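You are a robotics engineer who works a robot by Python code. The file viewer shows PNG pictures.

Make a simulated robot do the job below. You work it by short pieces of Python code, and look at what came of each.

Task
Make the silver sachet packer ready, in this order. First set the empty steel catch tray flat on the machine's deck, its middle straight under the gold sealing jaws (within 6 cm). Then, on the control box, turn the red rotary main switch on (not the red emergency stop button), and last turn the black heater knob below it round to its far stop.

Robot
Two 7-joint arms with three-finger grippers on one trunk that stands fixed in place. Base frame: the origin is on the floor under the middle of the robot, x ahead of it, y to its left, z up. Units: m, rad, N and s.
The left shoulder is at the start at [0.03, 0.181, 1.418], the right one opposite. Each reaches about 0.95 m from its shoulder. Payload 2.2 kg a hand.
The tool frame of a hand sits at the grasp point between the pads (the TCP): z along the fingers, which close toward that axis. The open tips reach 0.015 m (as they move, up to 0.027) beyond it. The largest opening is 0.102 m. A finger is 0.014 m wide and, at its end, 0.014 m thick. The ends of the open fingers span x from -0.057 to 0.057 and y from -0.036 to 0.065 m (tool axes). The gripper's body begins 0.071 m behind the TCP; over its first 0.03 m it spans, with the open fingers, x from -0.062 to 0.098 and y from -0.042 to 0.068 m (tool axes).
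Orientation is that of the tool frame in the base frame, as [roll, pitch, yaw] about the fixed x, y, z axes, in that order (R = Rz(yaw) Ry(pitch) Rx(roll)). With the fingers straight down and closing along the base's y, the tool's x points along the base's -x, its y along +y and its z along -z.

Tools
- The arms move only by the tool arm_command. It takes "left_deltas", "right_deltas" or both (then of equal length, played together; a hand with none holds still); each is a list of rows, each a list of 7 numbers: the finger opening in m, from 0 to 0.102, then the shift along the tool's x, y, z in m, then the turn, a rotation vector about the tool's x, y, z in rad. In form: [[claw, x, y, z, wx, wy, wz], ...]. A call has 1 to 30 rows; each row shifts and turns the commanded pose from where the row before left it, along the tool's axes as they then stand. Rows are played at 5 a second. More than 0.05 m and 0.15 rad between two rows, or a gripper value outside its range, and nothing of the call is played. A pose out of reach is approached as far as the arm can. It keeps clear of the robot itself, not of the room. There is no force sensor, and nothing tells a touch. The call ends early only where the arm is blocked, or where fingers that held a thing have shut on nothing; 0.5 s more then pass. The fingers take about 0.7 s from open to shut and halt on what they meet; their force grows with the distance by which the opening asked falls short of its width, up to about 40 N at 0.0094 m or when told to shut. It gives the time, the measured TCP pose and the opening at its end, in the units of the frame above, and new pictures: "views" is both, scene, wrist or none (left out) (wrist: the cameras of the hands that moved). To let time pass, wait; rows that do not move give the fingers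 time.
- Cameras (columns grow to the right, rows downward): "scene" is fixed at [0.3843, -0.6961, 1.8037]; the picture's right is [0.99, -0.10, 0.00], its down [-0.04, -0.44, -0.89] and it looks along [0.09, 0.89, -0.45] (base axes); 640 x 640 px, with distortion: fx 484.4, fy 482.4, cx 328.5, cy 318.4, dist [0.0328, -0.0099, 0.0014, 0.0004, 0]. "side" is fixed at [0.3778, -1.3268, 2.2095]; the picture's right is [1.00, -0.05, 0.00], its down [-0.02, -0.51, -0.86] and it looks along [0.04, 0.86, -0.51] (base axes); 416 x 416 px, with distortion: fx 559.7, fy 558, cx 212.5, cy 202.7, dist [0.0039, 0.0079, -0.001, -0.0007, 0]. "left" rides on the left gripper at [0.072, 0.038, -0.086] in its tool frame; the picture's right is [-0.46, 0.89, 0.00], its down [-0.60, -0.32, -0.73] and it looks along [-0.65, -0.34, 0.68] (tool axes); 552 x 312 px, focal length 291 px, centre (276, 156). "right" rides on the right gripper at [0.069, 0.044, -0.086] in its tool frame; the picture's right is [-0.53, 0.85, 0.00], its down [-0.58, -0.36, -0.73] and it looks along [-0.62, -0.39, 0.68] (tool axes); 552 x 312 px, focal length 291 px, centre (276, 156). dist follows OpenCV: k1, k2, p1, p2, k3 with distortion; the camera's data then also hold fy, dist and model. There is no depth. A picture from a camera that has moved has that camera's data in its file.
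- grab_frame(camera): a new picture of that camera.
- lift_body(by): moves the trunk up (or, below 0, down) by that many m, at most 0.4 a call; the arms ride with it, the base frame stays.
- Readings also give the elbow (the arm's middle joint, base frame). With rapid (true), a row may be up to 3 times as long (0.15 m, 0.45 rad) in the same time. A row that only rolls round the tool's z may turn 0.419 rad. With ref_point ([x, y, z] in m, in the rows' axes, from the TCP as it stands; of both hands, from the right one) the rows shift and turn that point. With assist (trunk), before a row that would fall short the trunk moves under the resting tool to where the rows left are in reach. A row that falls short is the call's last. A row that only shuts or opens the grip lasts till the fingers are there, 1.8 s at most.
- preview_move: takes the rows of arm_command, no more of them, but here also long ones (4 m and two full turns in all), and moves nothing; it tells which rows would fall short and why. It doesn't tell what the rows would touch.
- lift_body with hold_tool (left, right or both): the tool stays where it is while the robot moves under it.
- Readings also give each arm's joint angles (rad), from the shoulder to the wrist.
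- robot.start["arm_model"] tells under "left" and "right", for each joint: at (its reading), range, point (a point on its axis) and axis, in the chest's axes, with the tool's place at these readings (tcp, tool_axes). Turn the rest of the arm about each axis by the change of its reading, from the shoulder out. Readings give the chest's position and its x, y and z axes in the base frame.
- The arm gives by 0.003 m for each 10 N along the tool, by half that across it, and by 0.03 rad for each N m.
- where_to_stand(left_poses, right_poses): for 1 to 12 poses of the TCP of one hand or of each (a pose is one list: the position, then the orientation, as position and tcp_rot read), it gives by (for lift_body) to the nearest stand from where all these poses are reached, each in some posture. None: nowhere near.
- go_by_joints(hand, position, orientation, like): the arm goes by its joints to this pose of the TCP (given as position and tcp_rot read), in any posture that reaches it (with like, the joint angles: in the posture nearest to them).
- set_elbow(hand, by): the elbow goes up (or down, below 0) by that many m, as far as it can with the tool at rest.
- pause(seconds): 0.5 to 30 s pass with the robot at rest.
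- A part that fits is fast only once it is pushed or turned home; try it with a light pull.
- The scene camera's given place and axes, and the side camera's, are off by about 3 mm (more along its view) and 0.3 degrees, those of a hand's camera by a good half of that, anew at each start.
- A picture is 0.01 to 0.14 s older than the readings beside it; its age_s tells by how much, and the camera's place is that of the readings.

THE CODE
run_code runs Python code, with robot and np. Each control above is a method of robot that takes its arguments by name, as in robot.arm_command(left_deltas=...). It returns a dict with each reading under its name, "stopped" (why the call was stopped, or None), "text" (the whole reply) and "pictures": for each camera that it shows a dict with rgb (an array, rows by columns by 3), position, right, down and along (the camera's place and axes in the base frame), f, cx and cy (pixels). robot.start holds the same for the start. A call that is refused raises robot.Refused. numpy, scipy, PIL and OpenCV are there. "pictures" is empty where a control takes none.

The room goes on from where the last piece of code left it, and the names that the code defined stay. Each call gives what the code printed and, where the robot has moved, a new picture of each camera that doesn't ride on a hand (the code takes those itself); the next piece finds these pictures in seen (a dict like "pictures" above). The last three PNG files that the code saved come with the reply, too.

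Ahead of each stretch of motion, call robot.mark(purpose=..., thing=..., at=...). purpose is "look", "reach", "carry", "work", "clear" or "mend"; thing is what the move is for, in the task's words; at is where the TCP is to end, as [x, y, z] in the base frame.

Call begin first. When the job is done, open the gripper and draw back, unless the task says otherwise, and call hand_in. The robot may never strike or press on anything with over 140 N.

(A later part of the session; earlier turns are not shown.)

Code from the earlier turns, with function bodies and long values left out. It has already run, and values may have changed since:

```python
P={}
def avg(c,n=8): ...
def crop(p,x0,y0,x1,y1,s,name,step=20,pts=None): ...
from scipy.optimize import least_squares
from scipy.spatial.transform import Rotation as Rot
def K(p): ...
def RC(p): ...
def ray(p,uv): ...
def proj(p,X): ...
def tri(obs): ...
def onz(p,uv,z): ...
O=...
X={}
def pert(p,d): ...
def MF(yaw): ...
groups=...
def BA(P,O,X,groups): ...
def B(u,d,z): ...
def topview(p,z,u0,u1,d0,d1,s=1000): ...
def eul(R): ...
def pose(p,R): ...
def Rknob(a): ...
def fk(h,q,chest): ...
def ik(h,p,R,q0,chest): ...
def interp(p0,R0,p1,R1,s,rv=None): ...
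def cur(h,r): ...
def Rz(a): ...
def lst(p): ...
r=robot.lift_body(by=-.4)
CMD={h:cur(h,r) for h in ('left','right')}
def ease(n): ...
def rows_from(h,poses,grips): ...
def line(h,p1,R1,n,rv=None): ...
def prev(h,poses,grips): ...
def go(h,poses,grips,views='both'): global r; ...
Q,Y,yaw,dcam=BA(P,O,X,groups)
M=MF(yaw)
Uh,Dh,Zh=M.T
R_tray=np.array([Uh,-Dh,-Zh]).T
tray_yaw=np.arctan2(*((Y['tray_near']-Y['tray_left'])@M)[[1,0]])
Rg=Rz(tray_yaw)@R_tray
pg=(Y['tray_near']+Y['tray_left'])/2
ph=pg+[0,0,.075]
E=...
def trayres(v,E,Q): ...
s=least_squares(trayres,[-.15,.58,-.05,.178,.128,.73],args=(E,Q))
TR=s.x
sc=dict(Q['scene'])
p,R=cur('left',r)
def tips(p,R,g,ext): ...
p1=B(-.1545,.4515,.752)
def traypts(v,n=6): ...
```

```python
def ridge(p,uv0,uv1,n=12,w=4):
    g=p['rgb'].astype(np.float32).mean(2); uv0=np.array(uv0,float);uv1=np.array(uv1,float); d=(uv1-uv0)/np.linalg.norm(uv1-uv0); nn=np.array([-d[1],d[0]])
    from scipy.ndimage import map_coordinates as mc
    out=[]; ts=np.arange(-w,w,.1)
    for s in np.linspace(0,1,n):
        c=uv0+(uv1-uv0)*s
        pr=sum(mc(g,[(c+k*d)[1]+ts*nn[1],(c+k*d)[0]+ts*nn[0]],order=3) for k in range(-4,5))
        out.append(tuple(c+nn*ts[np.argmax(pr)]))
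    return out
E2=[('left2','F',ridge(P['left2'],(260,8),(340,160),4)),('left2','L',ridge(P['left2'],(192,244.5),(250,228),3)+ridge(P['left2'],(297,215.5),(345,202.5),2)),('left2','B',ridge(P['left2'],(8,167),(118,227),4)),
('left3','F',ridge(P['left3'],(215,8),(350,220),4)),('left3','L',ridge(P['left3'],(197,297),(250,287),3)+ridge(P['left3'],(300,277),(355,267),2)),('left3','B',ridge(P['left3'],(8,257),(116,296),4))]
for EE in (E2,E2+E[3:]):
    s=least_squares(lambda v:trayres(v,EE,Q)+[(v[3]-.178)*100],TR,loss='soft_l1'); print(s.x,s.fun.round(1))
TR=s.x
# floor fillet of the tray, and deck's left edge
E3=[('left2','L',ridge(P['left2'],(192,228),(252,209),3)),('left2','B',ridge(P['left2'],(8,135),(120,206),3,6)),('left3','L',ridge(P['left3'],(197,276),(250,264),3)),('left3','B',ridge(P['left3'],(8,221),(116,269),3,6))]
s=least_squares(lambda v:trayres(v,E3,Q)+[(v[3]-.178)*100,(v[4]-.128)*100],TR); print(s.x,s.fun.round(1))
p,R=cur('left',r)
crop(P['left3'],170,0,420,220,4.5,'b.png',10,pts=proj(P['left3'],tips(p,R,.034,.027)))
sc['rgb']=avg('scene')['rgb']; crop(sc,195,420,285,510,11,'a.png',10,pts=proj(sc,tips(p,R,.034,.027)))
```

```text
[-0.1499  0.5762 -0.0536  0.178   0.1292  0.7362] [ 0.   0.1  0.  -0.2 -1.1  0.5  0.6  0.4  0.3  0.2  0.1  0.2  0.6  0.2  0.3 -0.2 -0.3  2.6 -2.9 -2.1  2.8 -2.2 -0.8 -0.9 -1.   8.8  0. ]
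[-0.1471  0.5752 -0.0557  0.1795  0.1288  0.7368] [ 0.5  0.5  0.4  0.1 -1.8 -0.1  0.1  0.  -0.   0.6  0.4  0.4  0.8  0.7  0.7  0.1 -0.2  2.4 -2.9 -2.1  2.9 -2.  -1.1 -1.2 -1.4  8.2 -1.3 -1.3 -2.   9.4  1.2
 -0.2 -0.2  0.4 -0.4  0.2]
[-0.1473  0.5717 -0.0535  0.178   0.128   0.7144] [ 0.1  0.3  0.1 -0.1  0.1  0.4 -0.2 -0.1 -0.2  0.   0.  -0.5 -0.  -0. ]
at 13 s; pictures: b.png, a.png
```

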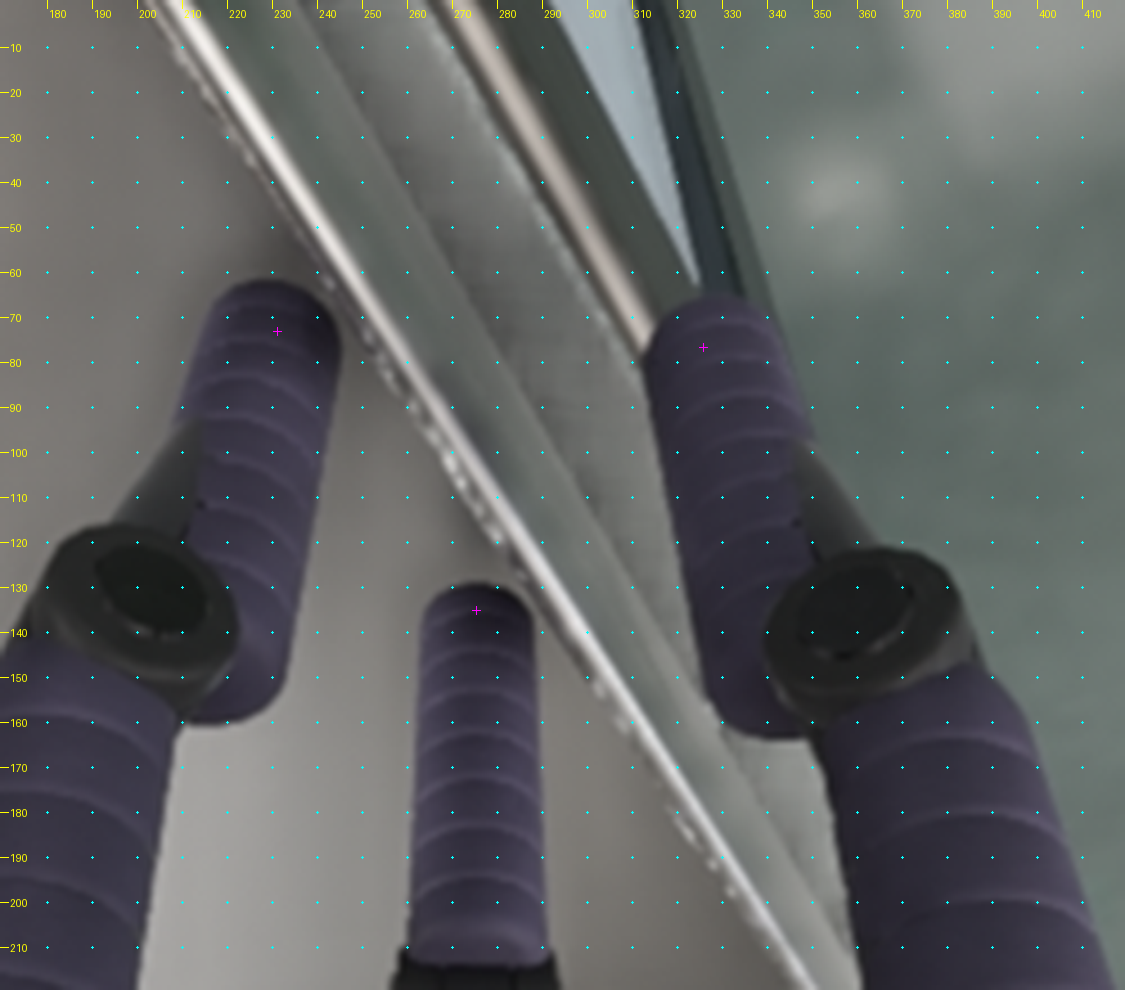

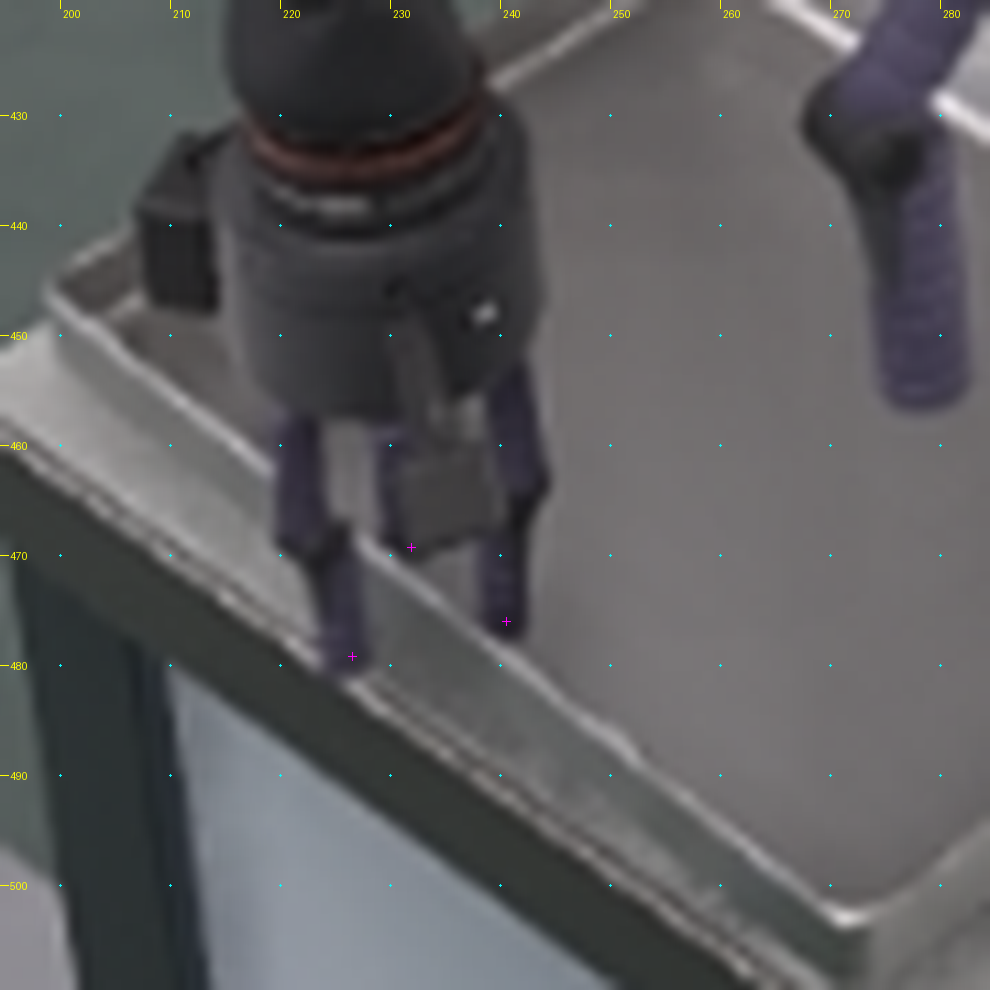

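```python
p2=B(-.1545,.4515,.7435)
path=line('left',p2,Rg,2)+[(p2,Rg)]*2
go('left',path,[.03,.024,0,0])
P['left4']=avg('left'); Q['left4']=P['left4']
crop(P['left4'],0,0,552,312,2.4,'a.png',pts=proj(P['left4'],traypts(TR,10)))
```

```text
t 14.7 stopped None pos(UDZ) [-0.1545  0.4502  0.7437] err [ 0.     -0.0013  0.0002] rot err(tool) [-0.0026  0.006  -0.0033] grip 0.0072 q [0.948, -0.11, 0.641, 2.115, -0.766, 0.284, 2.073]
at 15 s; pictures: scene, side, a.png
```

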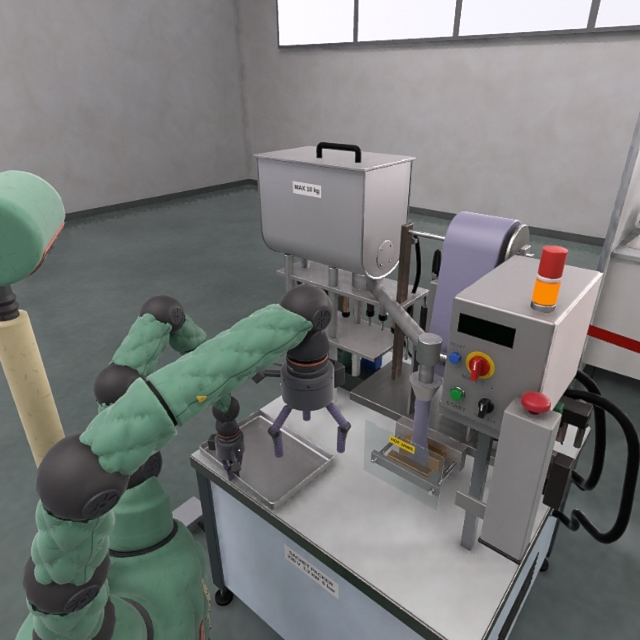

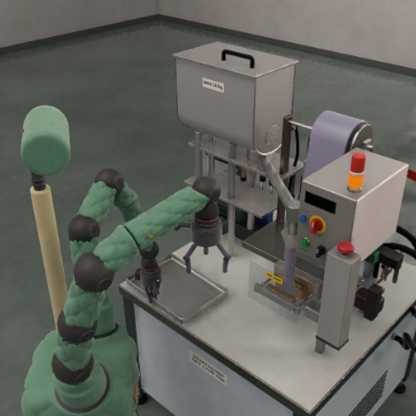

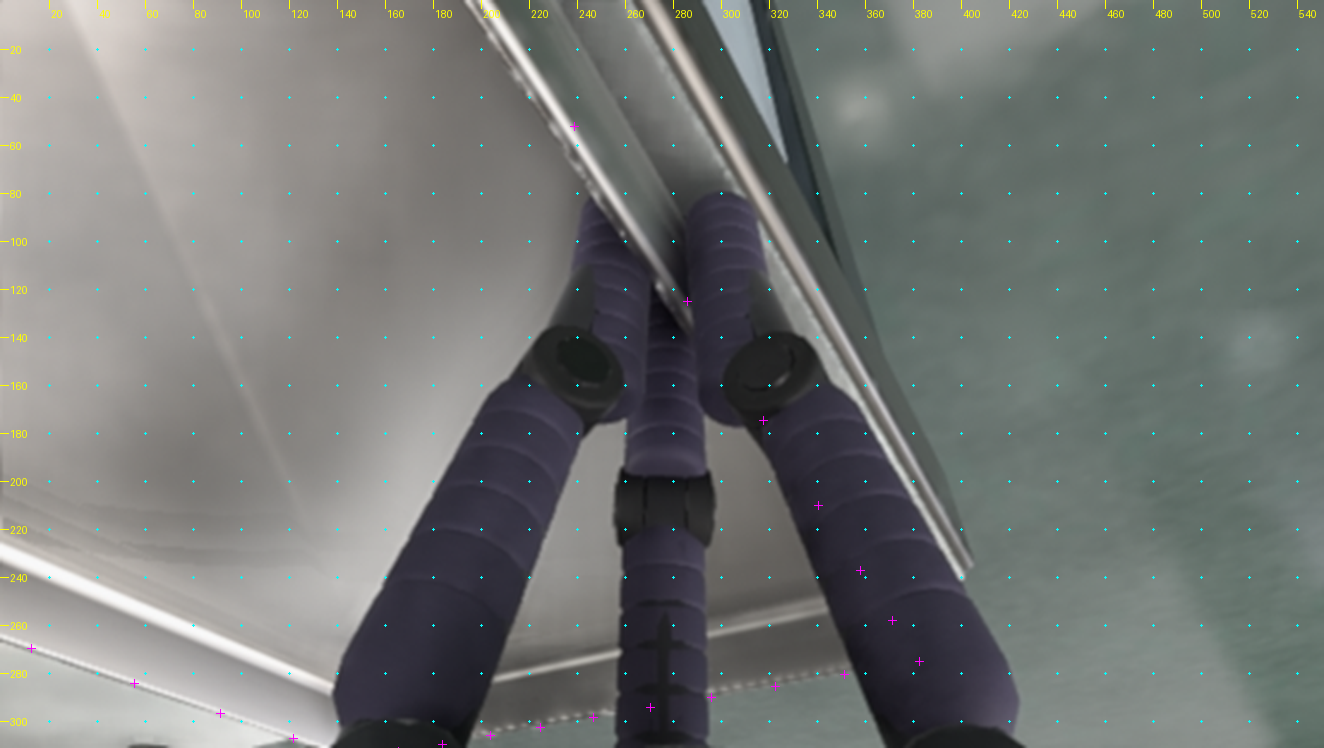

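```python
robot.mark(purpose='carry',thing='steel catch tray',at=lst(B(.288,.555,.7435)))
p_grasp,R_grasp=cur('left',r)
def lean(a): return Rot.from_rotvec(Uh*a).as_matrix()   # >0 raises the tray's far edge
go('left',line('left',B(-.1545,.4515,.7835),lean(.03)@Rg,6),0)
P['left5']=avg('left'); p,R=cur('left',r)
held=lambda p,R,n=10:(traypts(TR,n)-p_grasp)@R_grasp@R.T+p
crop(P['left5'],0,0,552,312,2.4,'a.png',pts=proj(P['left5'],held(p,R)))
sc['rgb']=avg('scene')['rgb']; crop(sc,180,380,360,530,6,'b.png',pts=proj(sc,held(p,R,4)))
```

```text
t 16.8 stopped None pos(UDZ) [-0.1546  0.4482  0.7836] err [-0.0001 -0.0033  0.0001] rot err(tool) [-0.0104  0.0006 -0.0003] grip 0.0072 q [0.922, -0.185, 0.538, 2.211, -0.653, 0.34, 1.972]
at 17 s; pictures: scene, side, a.png, b.png
```

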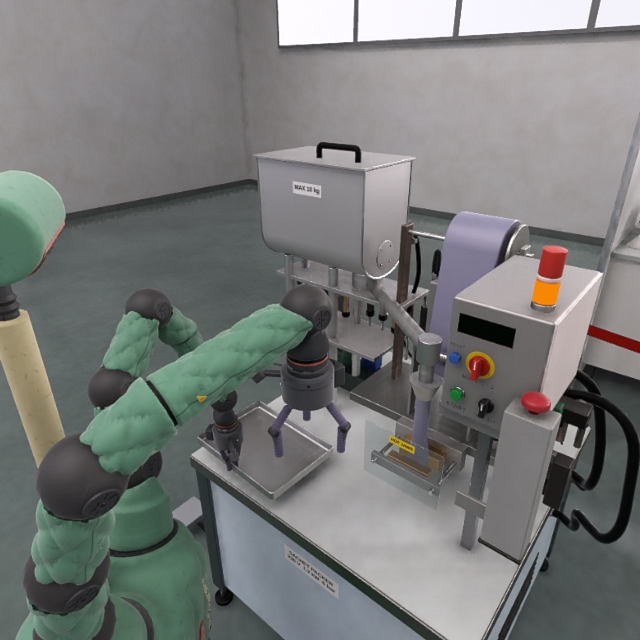

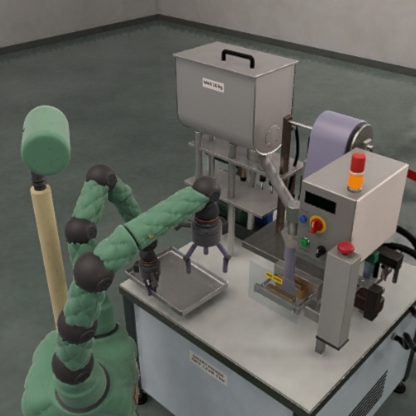

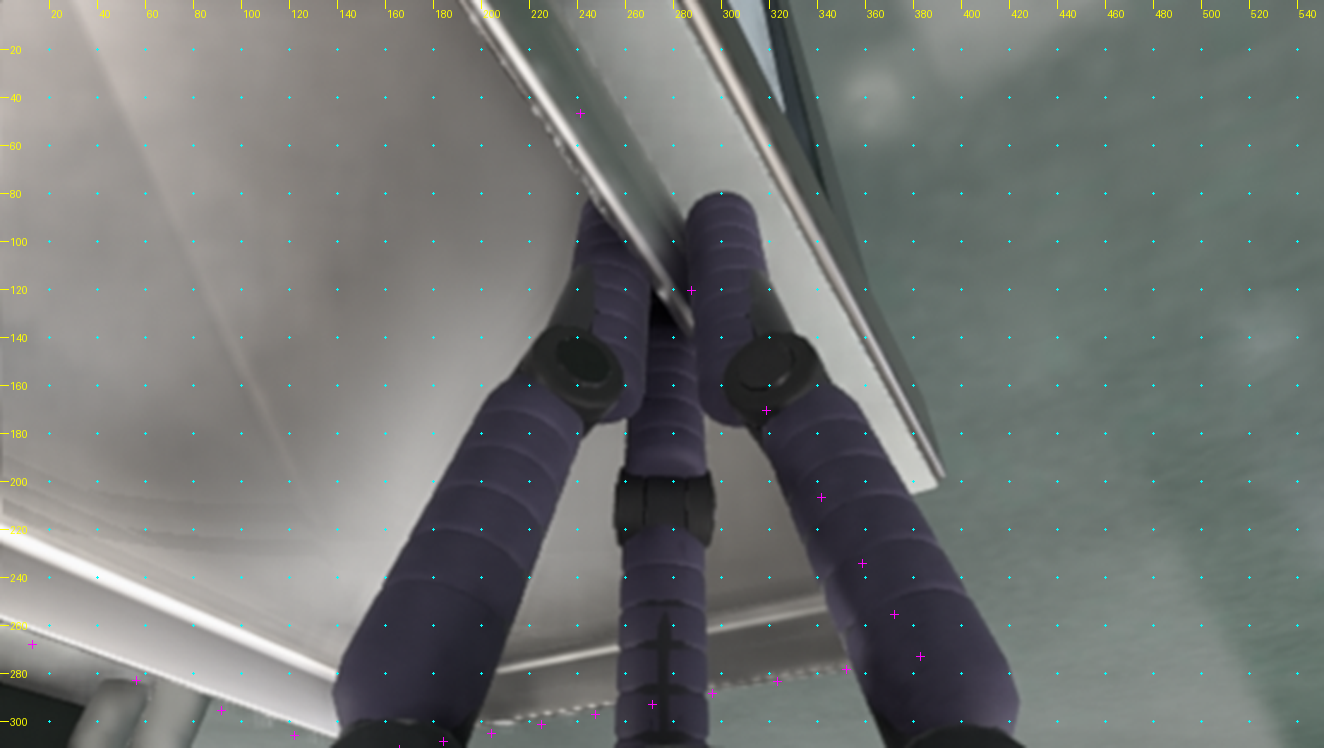

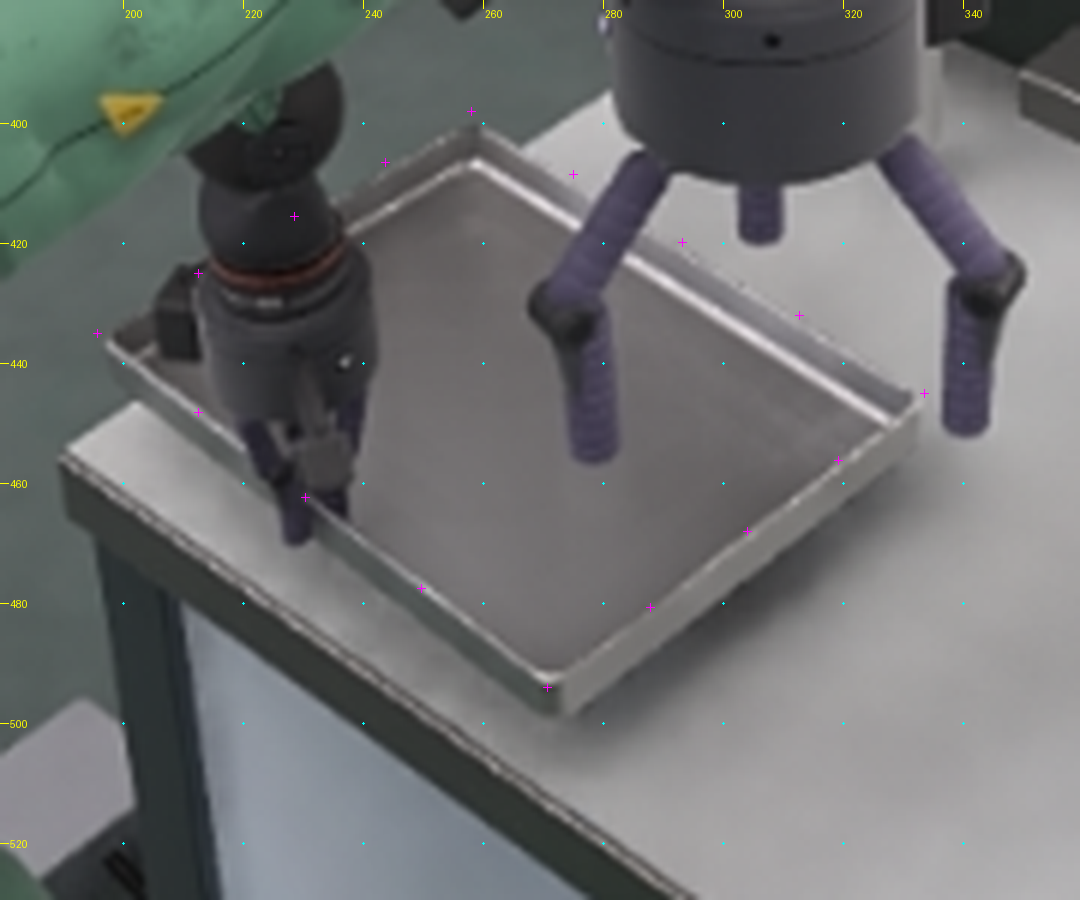

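```python
Rp=lean(.04)@Rz(.004)@R_tray
pa=CMD['left'][0]; Ra=CMD['left'][1]; pb=B(.275,.545,.765)
path=[]
for s in ease(20):
    p,R=interp(pa,Ra,pb,Rp,s); p=p.copy(); p[2]=pa[2]+(pb[2]-pa[2])*s**6; path.append((p,R))
prev('left',path,0)
go('left',path,0)
P['left6']=avg('left'); P['right2']=avg('right'); p,R=cur('left',r)
crop(P['right2'],300,0,552,160,4.5,'a.png',10,pts=proj(P['right2'],held(p,R)))
sc['rgb']=avg('scene')['rgb']; crop(sc,290,400,520,600,5,'b.png',pts=proj(sc,held(p,R,4)))
crop(P['left6'],0,0,552,312,2,'c.png',pts=proj(P['left6'],held(p,R)))
```

```text
max step 0.0291 0.004
every row is in reach
t 21.8 stopped None pos(UDZ) [0.2753 0.543  0.7623] err [ 0.0003 -0.002  -0.0027] rot err(tool) [-0.0004  0.001   0.0037] grip 0.0072 q [0.016, 0.527, 0.59, 1.29, -0.553, 0.773, 2.742]
at 22 s; pictures: scene, side, a.png, b.png, c.png
```

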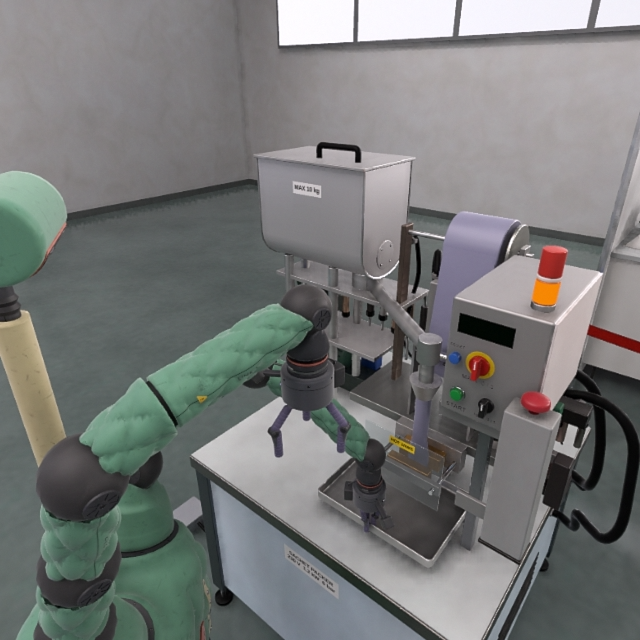

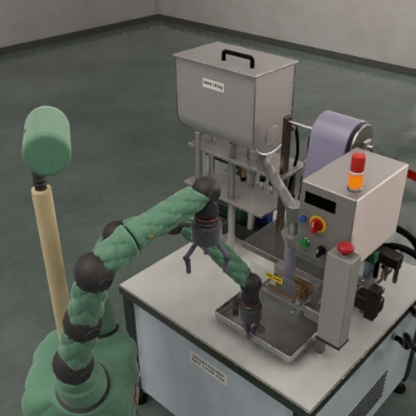

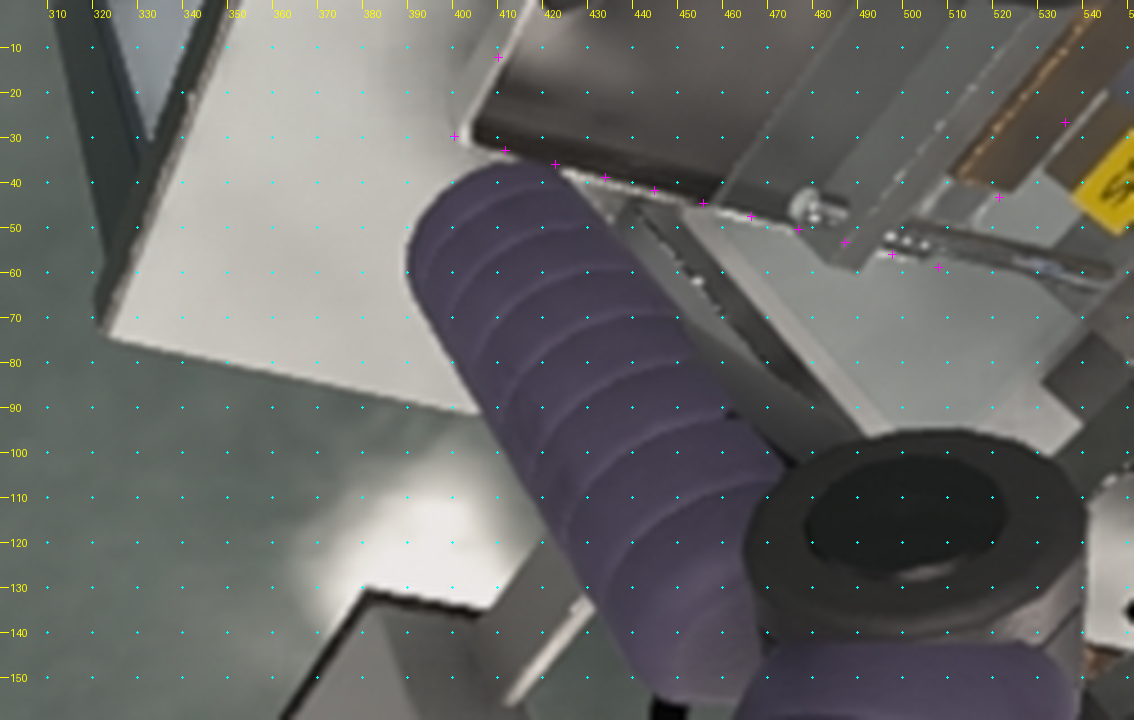

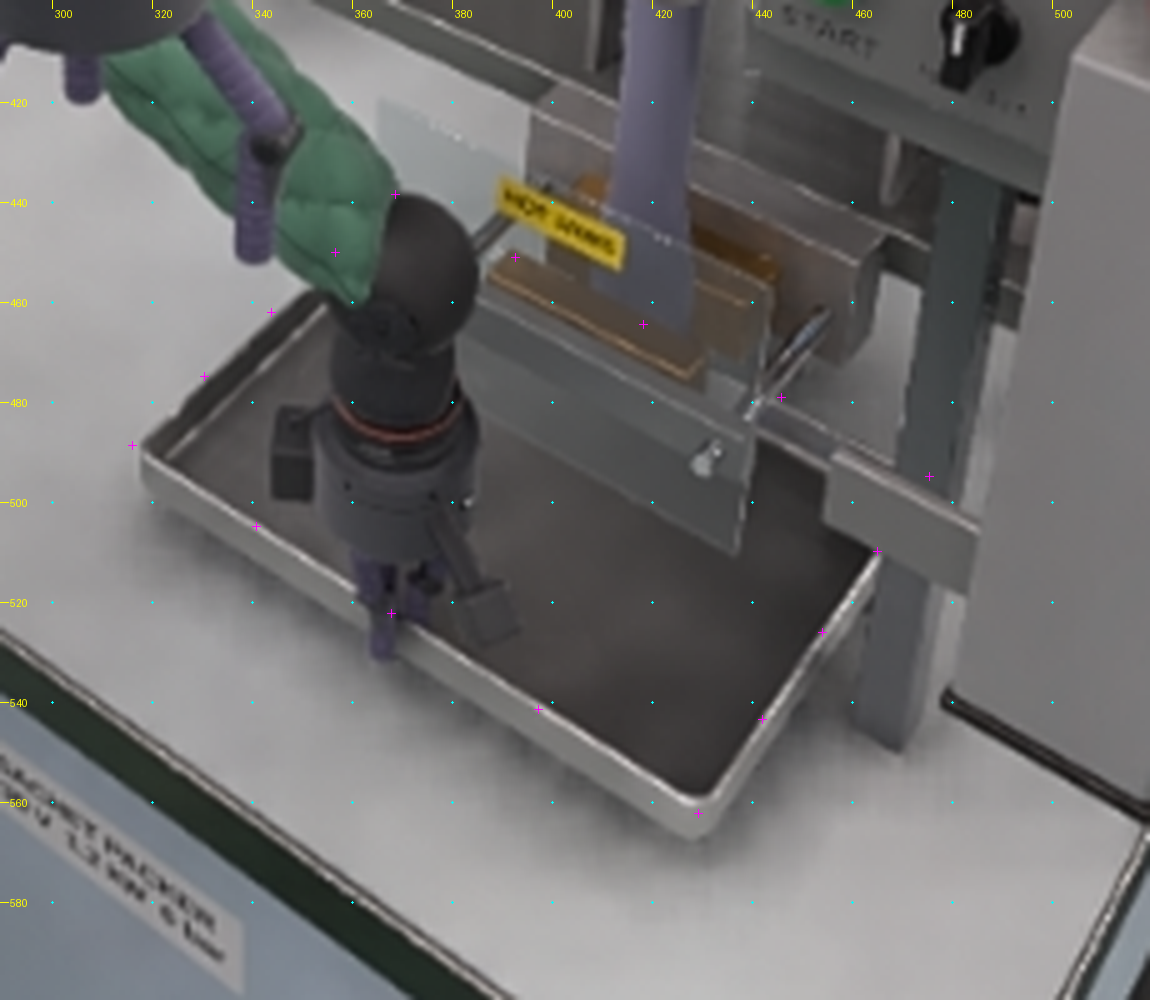

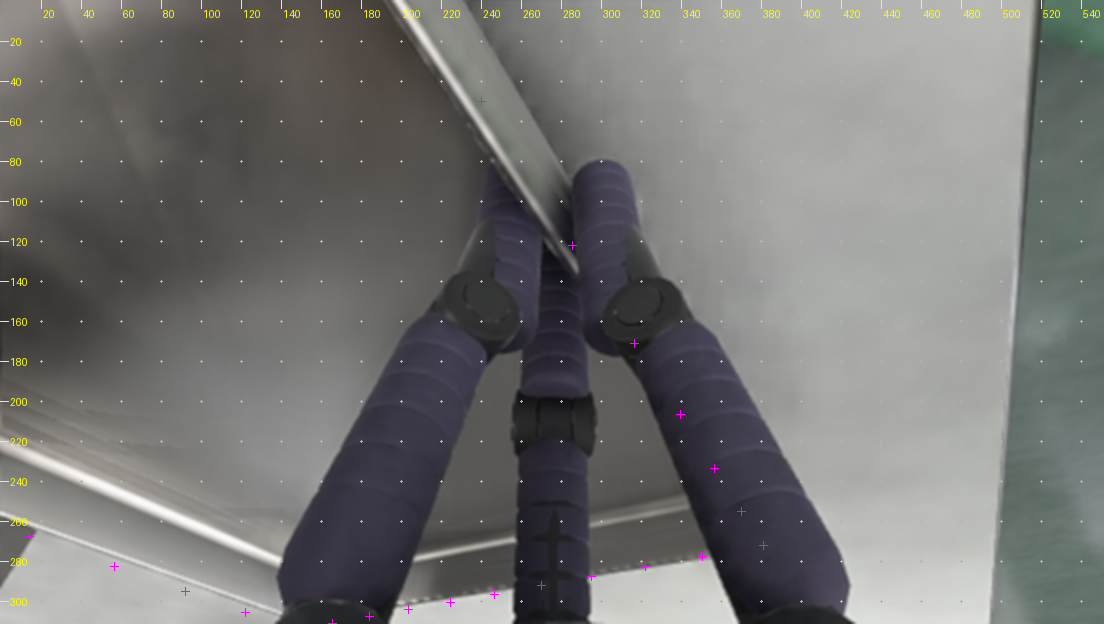

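```python
pc=B(.289,.556,.744); Rc=lean(.015)@Rz(.004)@R_tray
go('left',line('left',pc,Rc,6),0)
P['left7']=avg('left'); P['right2']=avg('right'); p,R=cur('left',r)
crop(P['right2'],300,0,552,160,4.5,'a.png',10,pts=proj(P['right2'],held(p,R)))
sc['rgb']=avg('scene')['rgb']; crop(sc,290,400,520,600,5,'b.png',pts=proj(sc,held(p,R,4)))
crop(P['left7'],0,0,552,312,2,'c.png',pts=proj(P['left7'],held(p,R)))
print(held(p,R).mean(0)@M)
```

```text
t 23.7 stopped None pos(UDZ) [0.2886 0.5556 0.7434] err [-0.0004 -0.0004 -0.0006] rot err(tool) [0.0036 0.001  0.0017] grip 0.0072 q [0.033, 0.621, 0.56, 1.206, -0.52, 0.791, 2.7]
[0.2895 0.6809 0.7391]
at 24 s; pictures: scene, side, a.png, b.png, c.png
```

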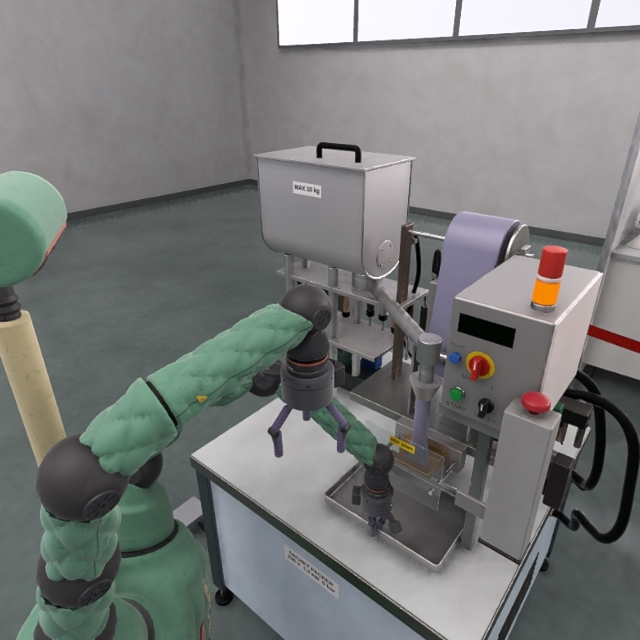

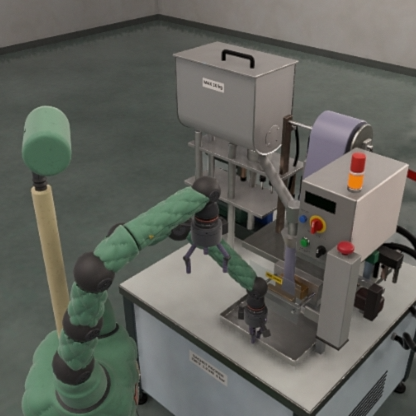

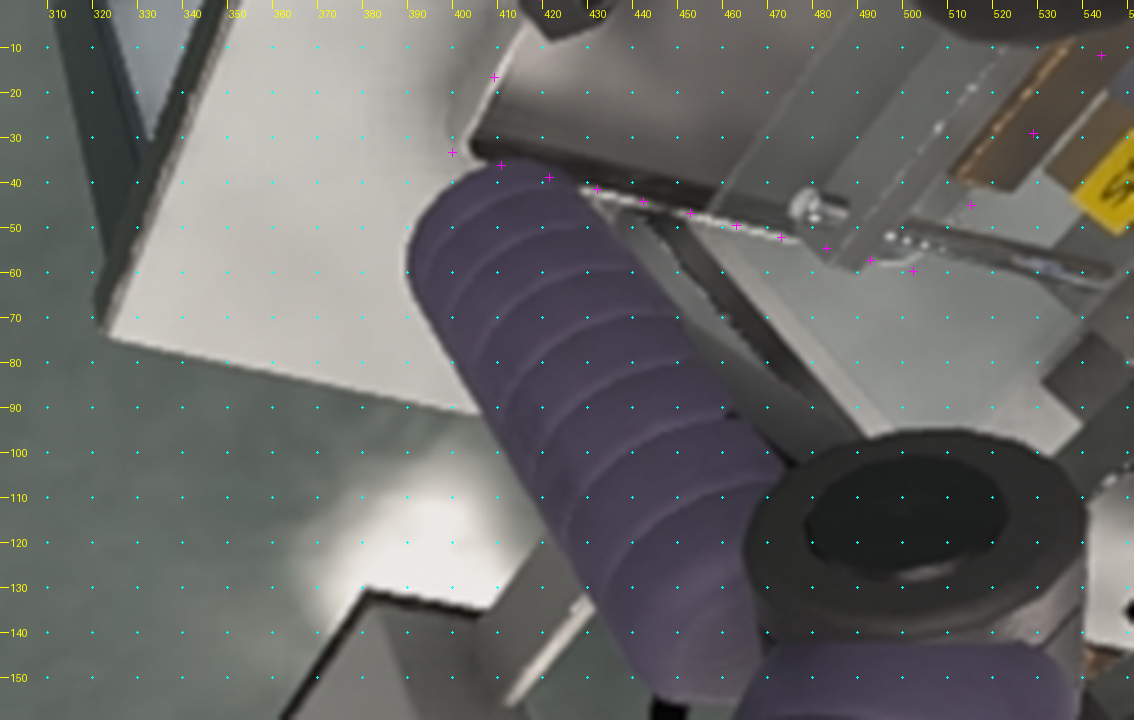

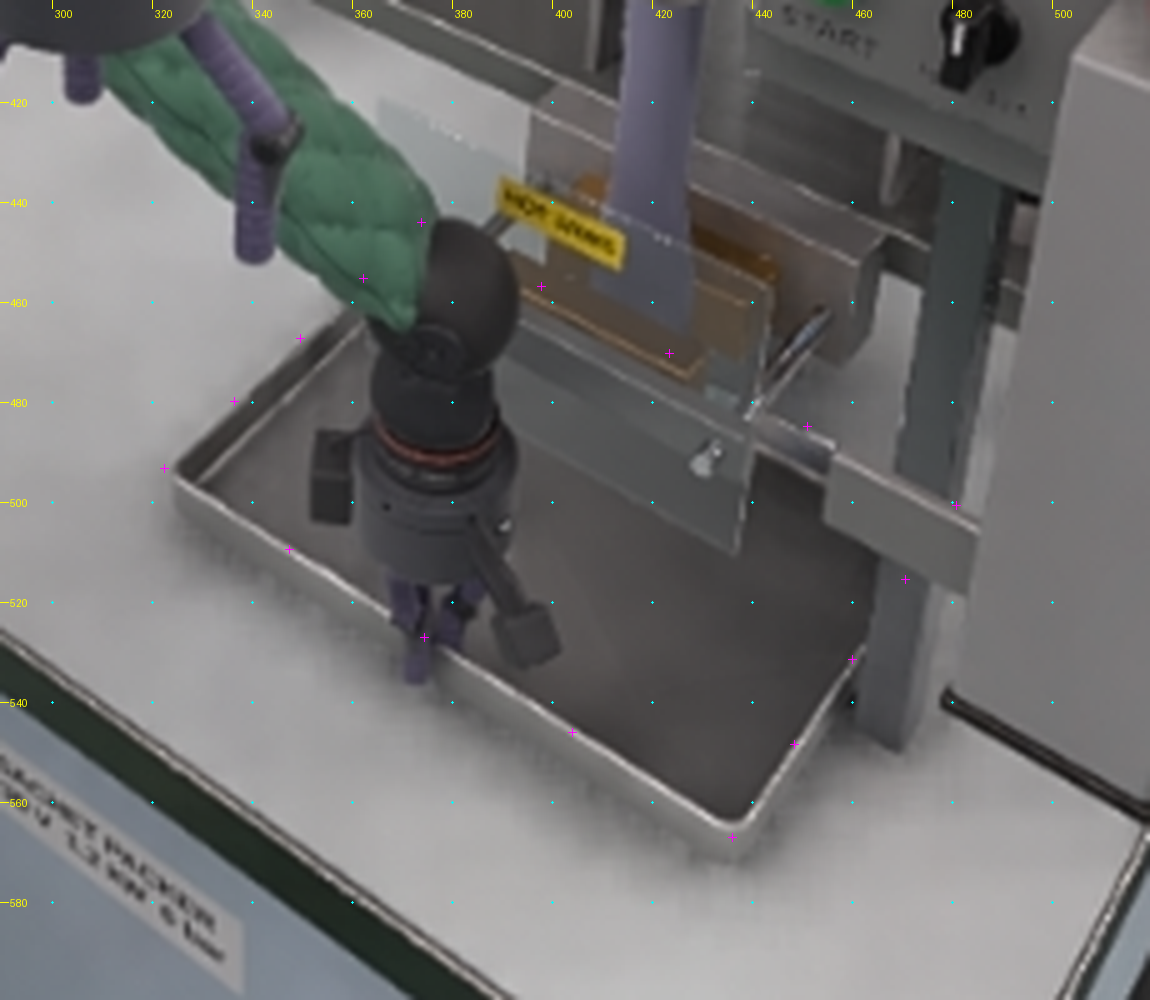

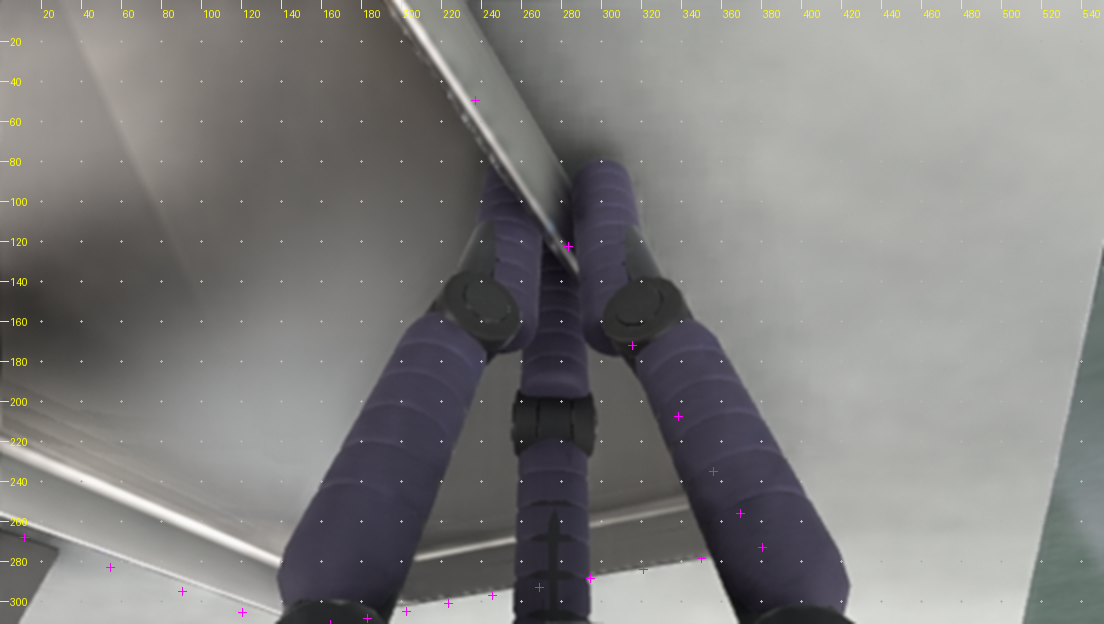

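```python
pe=B(.17,.44,.85)
robot.mark(purpose='clear',thing='steel catch tray',at=lst(pe))
def bez(ps,s):
    ps=[np.array(a) for a in ps]
    while len(ps)>1: ps=[a*(1-s)+b*s for a,b in zip(ps,ps[1:])]
    return ps[0]
path=[(pc,Rc),(pc+[0,0,.008],Rc),(pc+[0,0,.022],Rc)]+[(bez([pc+[0,0,.022],pc+[0,0,.09],pe],s),Rc) for s in (.12,.25,.38,.51,.64,.76,.87,.95,1)]
go('left',path,.04)
sc['rgb']=avg('scene')['rgb']; crop(sc,290,400,520,600,5,'b.png',10)
```

```text
t 27.8 stopped None pos(UDZ) [0.1692 0.441  0.8508] err [-0.0008  0.001   0.0008] rot err(tool) [ 0.0006 -0.0011 -0.0003] grip 0.0379 q [-0.042, 0.003, 0.695, 1.763, -0.541, 0.761, 2.81]
at 28 s; pictures: scene, side, b.png
```

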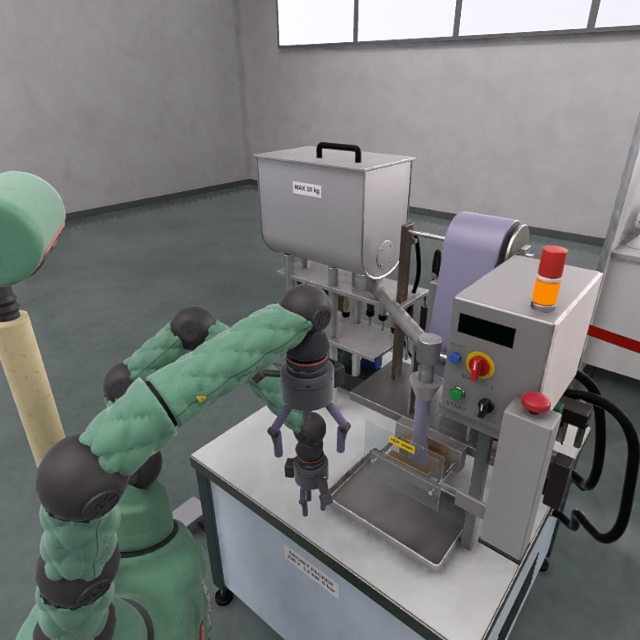

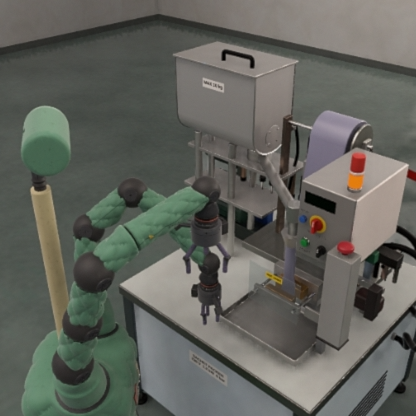

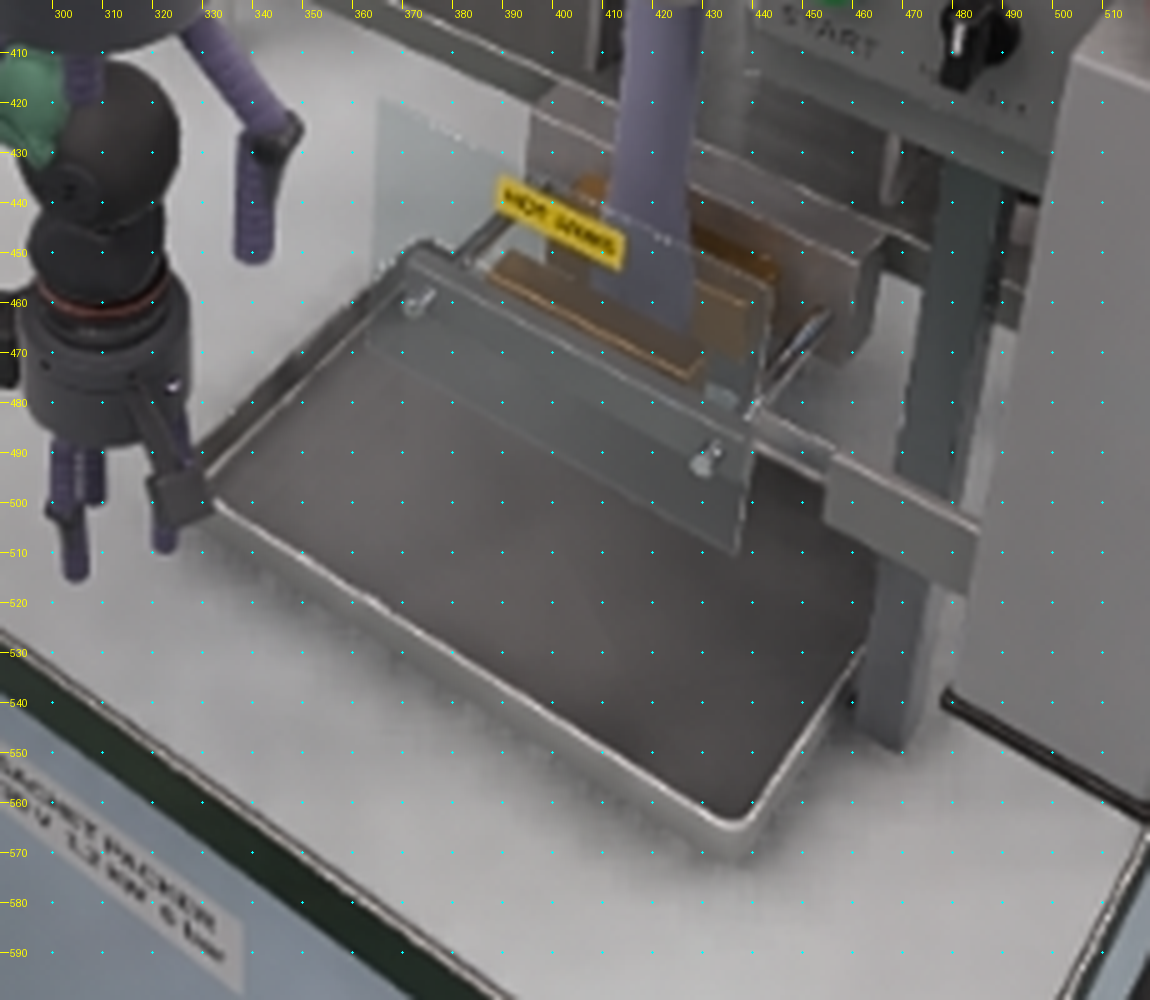

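```python
Q['sc']=sc
E4=[('sc','F',ridge(sc,(340,505),(425,559),4,3)),('sc','R',ridge(sc,(443,557),(457,536),2,3))]
s=least_squares(lambda v:trayres([*v,.1785,.1285,.7365],E4,Q),[.29,.68,0]); print('tray',s.x,s.fun.round(1))
Rk=Rknob(np.pi); psw=B(.495,.47,1.318)
N=20; path=line('right',psw,Rk,N); grips=np.interp(np.arange(N),[0,10],[.1,.05])
prev('right',path,grips)
p0,R0=cur('right',r); c0=P['right2']
def campose(p,R):
    c=dict(c0); c['position']=p+R@R0.T@(c0['position']-p0)
    for a in ('right','down','along'): c[a]=R@R0.T@c0[a]
    return c
for i,(p,R) in enumerate(path):
    c=campose(p,R); print(i,p@M,proj(c,[B(.495,.563,1.318),B(.50,.563,1.28),B(.525,.563,1.205)]).round(0).ravel(),np.linalg.norm(c['position']-B(.5,.563,1.25)).round(3))
```

```text
tray [0.2918 0.6808 0.0024] [-0.   0.1  0.1 -0.1  0.2 -0.2]
max step 0.0182 0.114
every row is in reach
0 [0.3416 0.254  1.2736] [577. 349. 544. 304. 486. 243.] 0.422
1 [0.3465 0.2609 1.275 ] [555. 326. 524. 284. 470. 228.] 0.418
2 [0.3526 0.2695 1.2768] [530. 300. 502. 262. 451. 210.] 0.413
3 [0.3597 0.2795 1.2788] [504. 274. 478. 240. 430. 192.] 0.407
4 [0.3678 0.2909 1.2812] [478. 249. 454. 217. 408. 172.] 0.399
5 [0.3766 0.3033 1.2837] [453. 225. 431. 196. 386. 153.] 0.39
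6 [0.3861 0.3166 1.2865] [430. 203. 408. 175. 364. 134.] 0.379
7 [0.396  0.3306 1.2893] [408. 182. 386. 155. 342. 114.] 0.366
8 [0.4062 0.345  1.2923] [387. 162. 365. 136. 319.  95.] 0.352
9 [0.4166 0.3596 1.2953] [368. 144. 346. 117. 296.  76.] 0.337
10 [0.4269 0.3742 1.2983] [350. 128. 327. 100. 273.  56.] 0.32
11 [0.4371 0.3885 1.3013] [334. 112. 309.  83. 250.  35.] 0.302
12 [0.4471 0.4025 1.3041] [320.  98. 292.  67. 226.  14.] 0.284
13 [0.4565 0.4158 1.3069] [307.  85. 278.  51. 202.  -8.] 0.266
14 [0.4653 0.4282 1.3094] [297.  73. 265.  37. 178. -32.] 0.248
15 [0.4734 0.4396 1.3118] [289.  63. 254.  23. 154. -56.] 0.231
16 [0.4806 0.4497 1.3138] [283.  54. 245.  11. 130. -81.] 0.215
17 [0.4867 0.4583 1.3156] [ 280.   47.  239.   -0.  108. -106.] 0.202
18 [0.4915 0.4651 1.317 ] [ 278.   41.  235.   -9.   89. -129.] 0.191
19 [0.495 0.47  1.318] [ 277.   37.  232.  -15.   74. -147.] 0.184
at 28 s; pictures: scene, side
```

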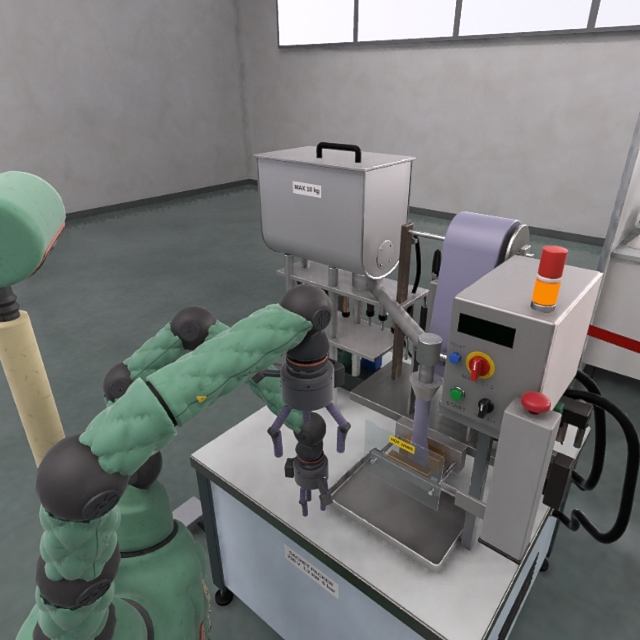

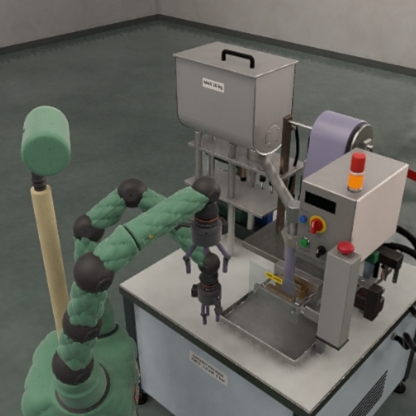

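```python
for f in (.5,.55,.6):
  for pv in (B(.455,.435,1.30),B(.46,.44,1.29)):
    Rv=interp(*CMD['right'],psw,Rk,f)[1]; c=campose(pv,Rv)
    print(f,pv@M,proj(c,[B(.495,.563,1.318),B(.50,.563,1.28),B(.525,.563,1.205)]).round(0).ravel(),c['position']@M,(np.array(tips(pv,Rv,.1,.015))@M).round(3).tolist())
```

```text
0.5 [0.455 0.435 1.3  ] [363. 143. 333. 107. 271.  53.] [0.3758 0.3503 1.3175] [[0.405, 0.467, 1.299], [0.465, 0.405, 1.25], [0.502, 0.465, 1.319]]
0.5 [0.46 0.44 1.29] [372. 152. 341. 115. 276.  59.] [0.3808 0.3553 1.3075] [[0.41, 0.472, 1.289], [0.47, 0.41, 1.24], [0.507, 0.47, 1.309]]
0.55 [0.455 0.435 1.3  ] [351. 134. 322.  98. 257.  44.] [0.3781 0.347  1.3087] [[0.405, 0.465, 1.3], [0.467, 0.409, 1.249], [0.5, 0.465, 1.323]]
0.55 [0.46 0.44 1.29] [361. 143. 330. 107. 262.  50.] [0.3831 0.352  1.2987] [[0.41, 0.47, 1.29], [0.472, 0.414, 1.239], [0.505, 0.47, 1.313]]
0.6 [0.455 0.435 1.3  ] [340. 126. 310.  90. 242.  35.] [0.3807 0.3443 1.2997] [[0.404, 0.464, 1.3], [0.47, 0.413, 1.247], [0.499, 0.464, 1.326]]
0.6 [0.46 0.44 1.29] [349. 135. 319.  99. 249.  41.] [0.3857 0.3493 1.2897] [[0.409, 0.469, 1.29], [0.475, 0.418, 1.237], [0.504, 0.469, 1.316]]
at 28 s; pictures: none, as the robot has not moved
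```

```python
robot.mark(purpose='reach',thing='red rotary main switch',at=lst(B(.495,.524,1.318)))
pv=B(.455,.43,1.30); Rv=interp(*CMD['right'],psw,Rk,.55)[1]
go('right',line('right',pv,Rv,12),.1)
P['right3']=avg('right',12)
crop(P['right3'],200,0,440,200,5,'a.png',10)
```

```text
t 31.0 stopped None pos(UDZ) [0.4555 0.427  1.3   ] err [ 0.0005 -0.003   0.    ] rot err(tool) [-0.0013 -0.0012  0.002 ] grip 0.0995 q [-0.442, 0.356, -0.138, 1.37, -0.161, 0.833, 0.01]
at 31 s; pictures: scene, side, a.png
```

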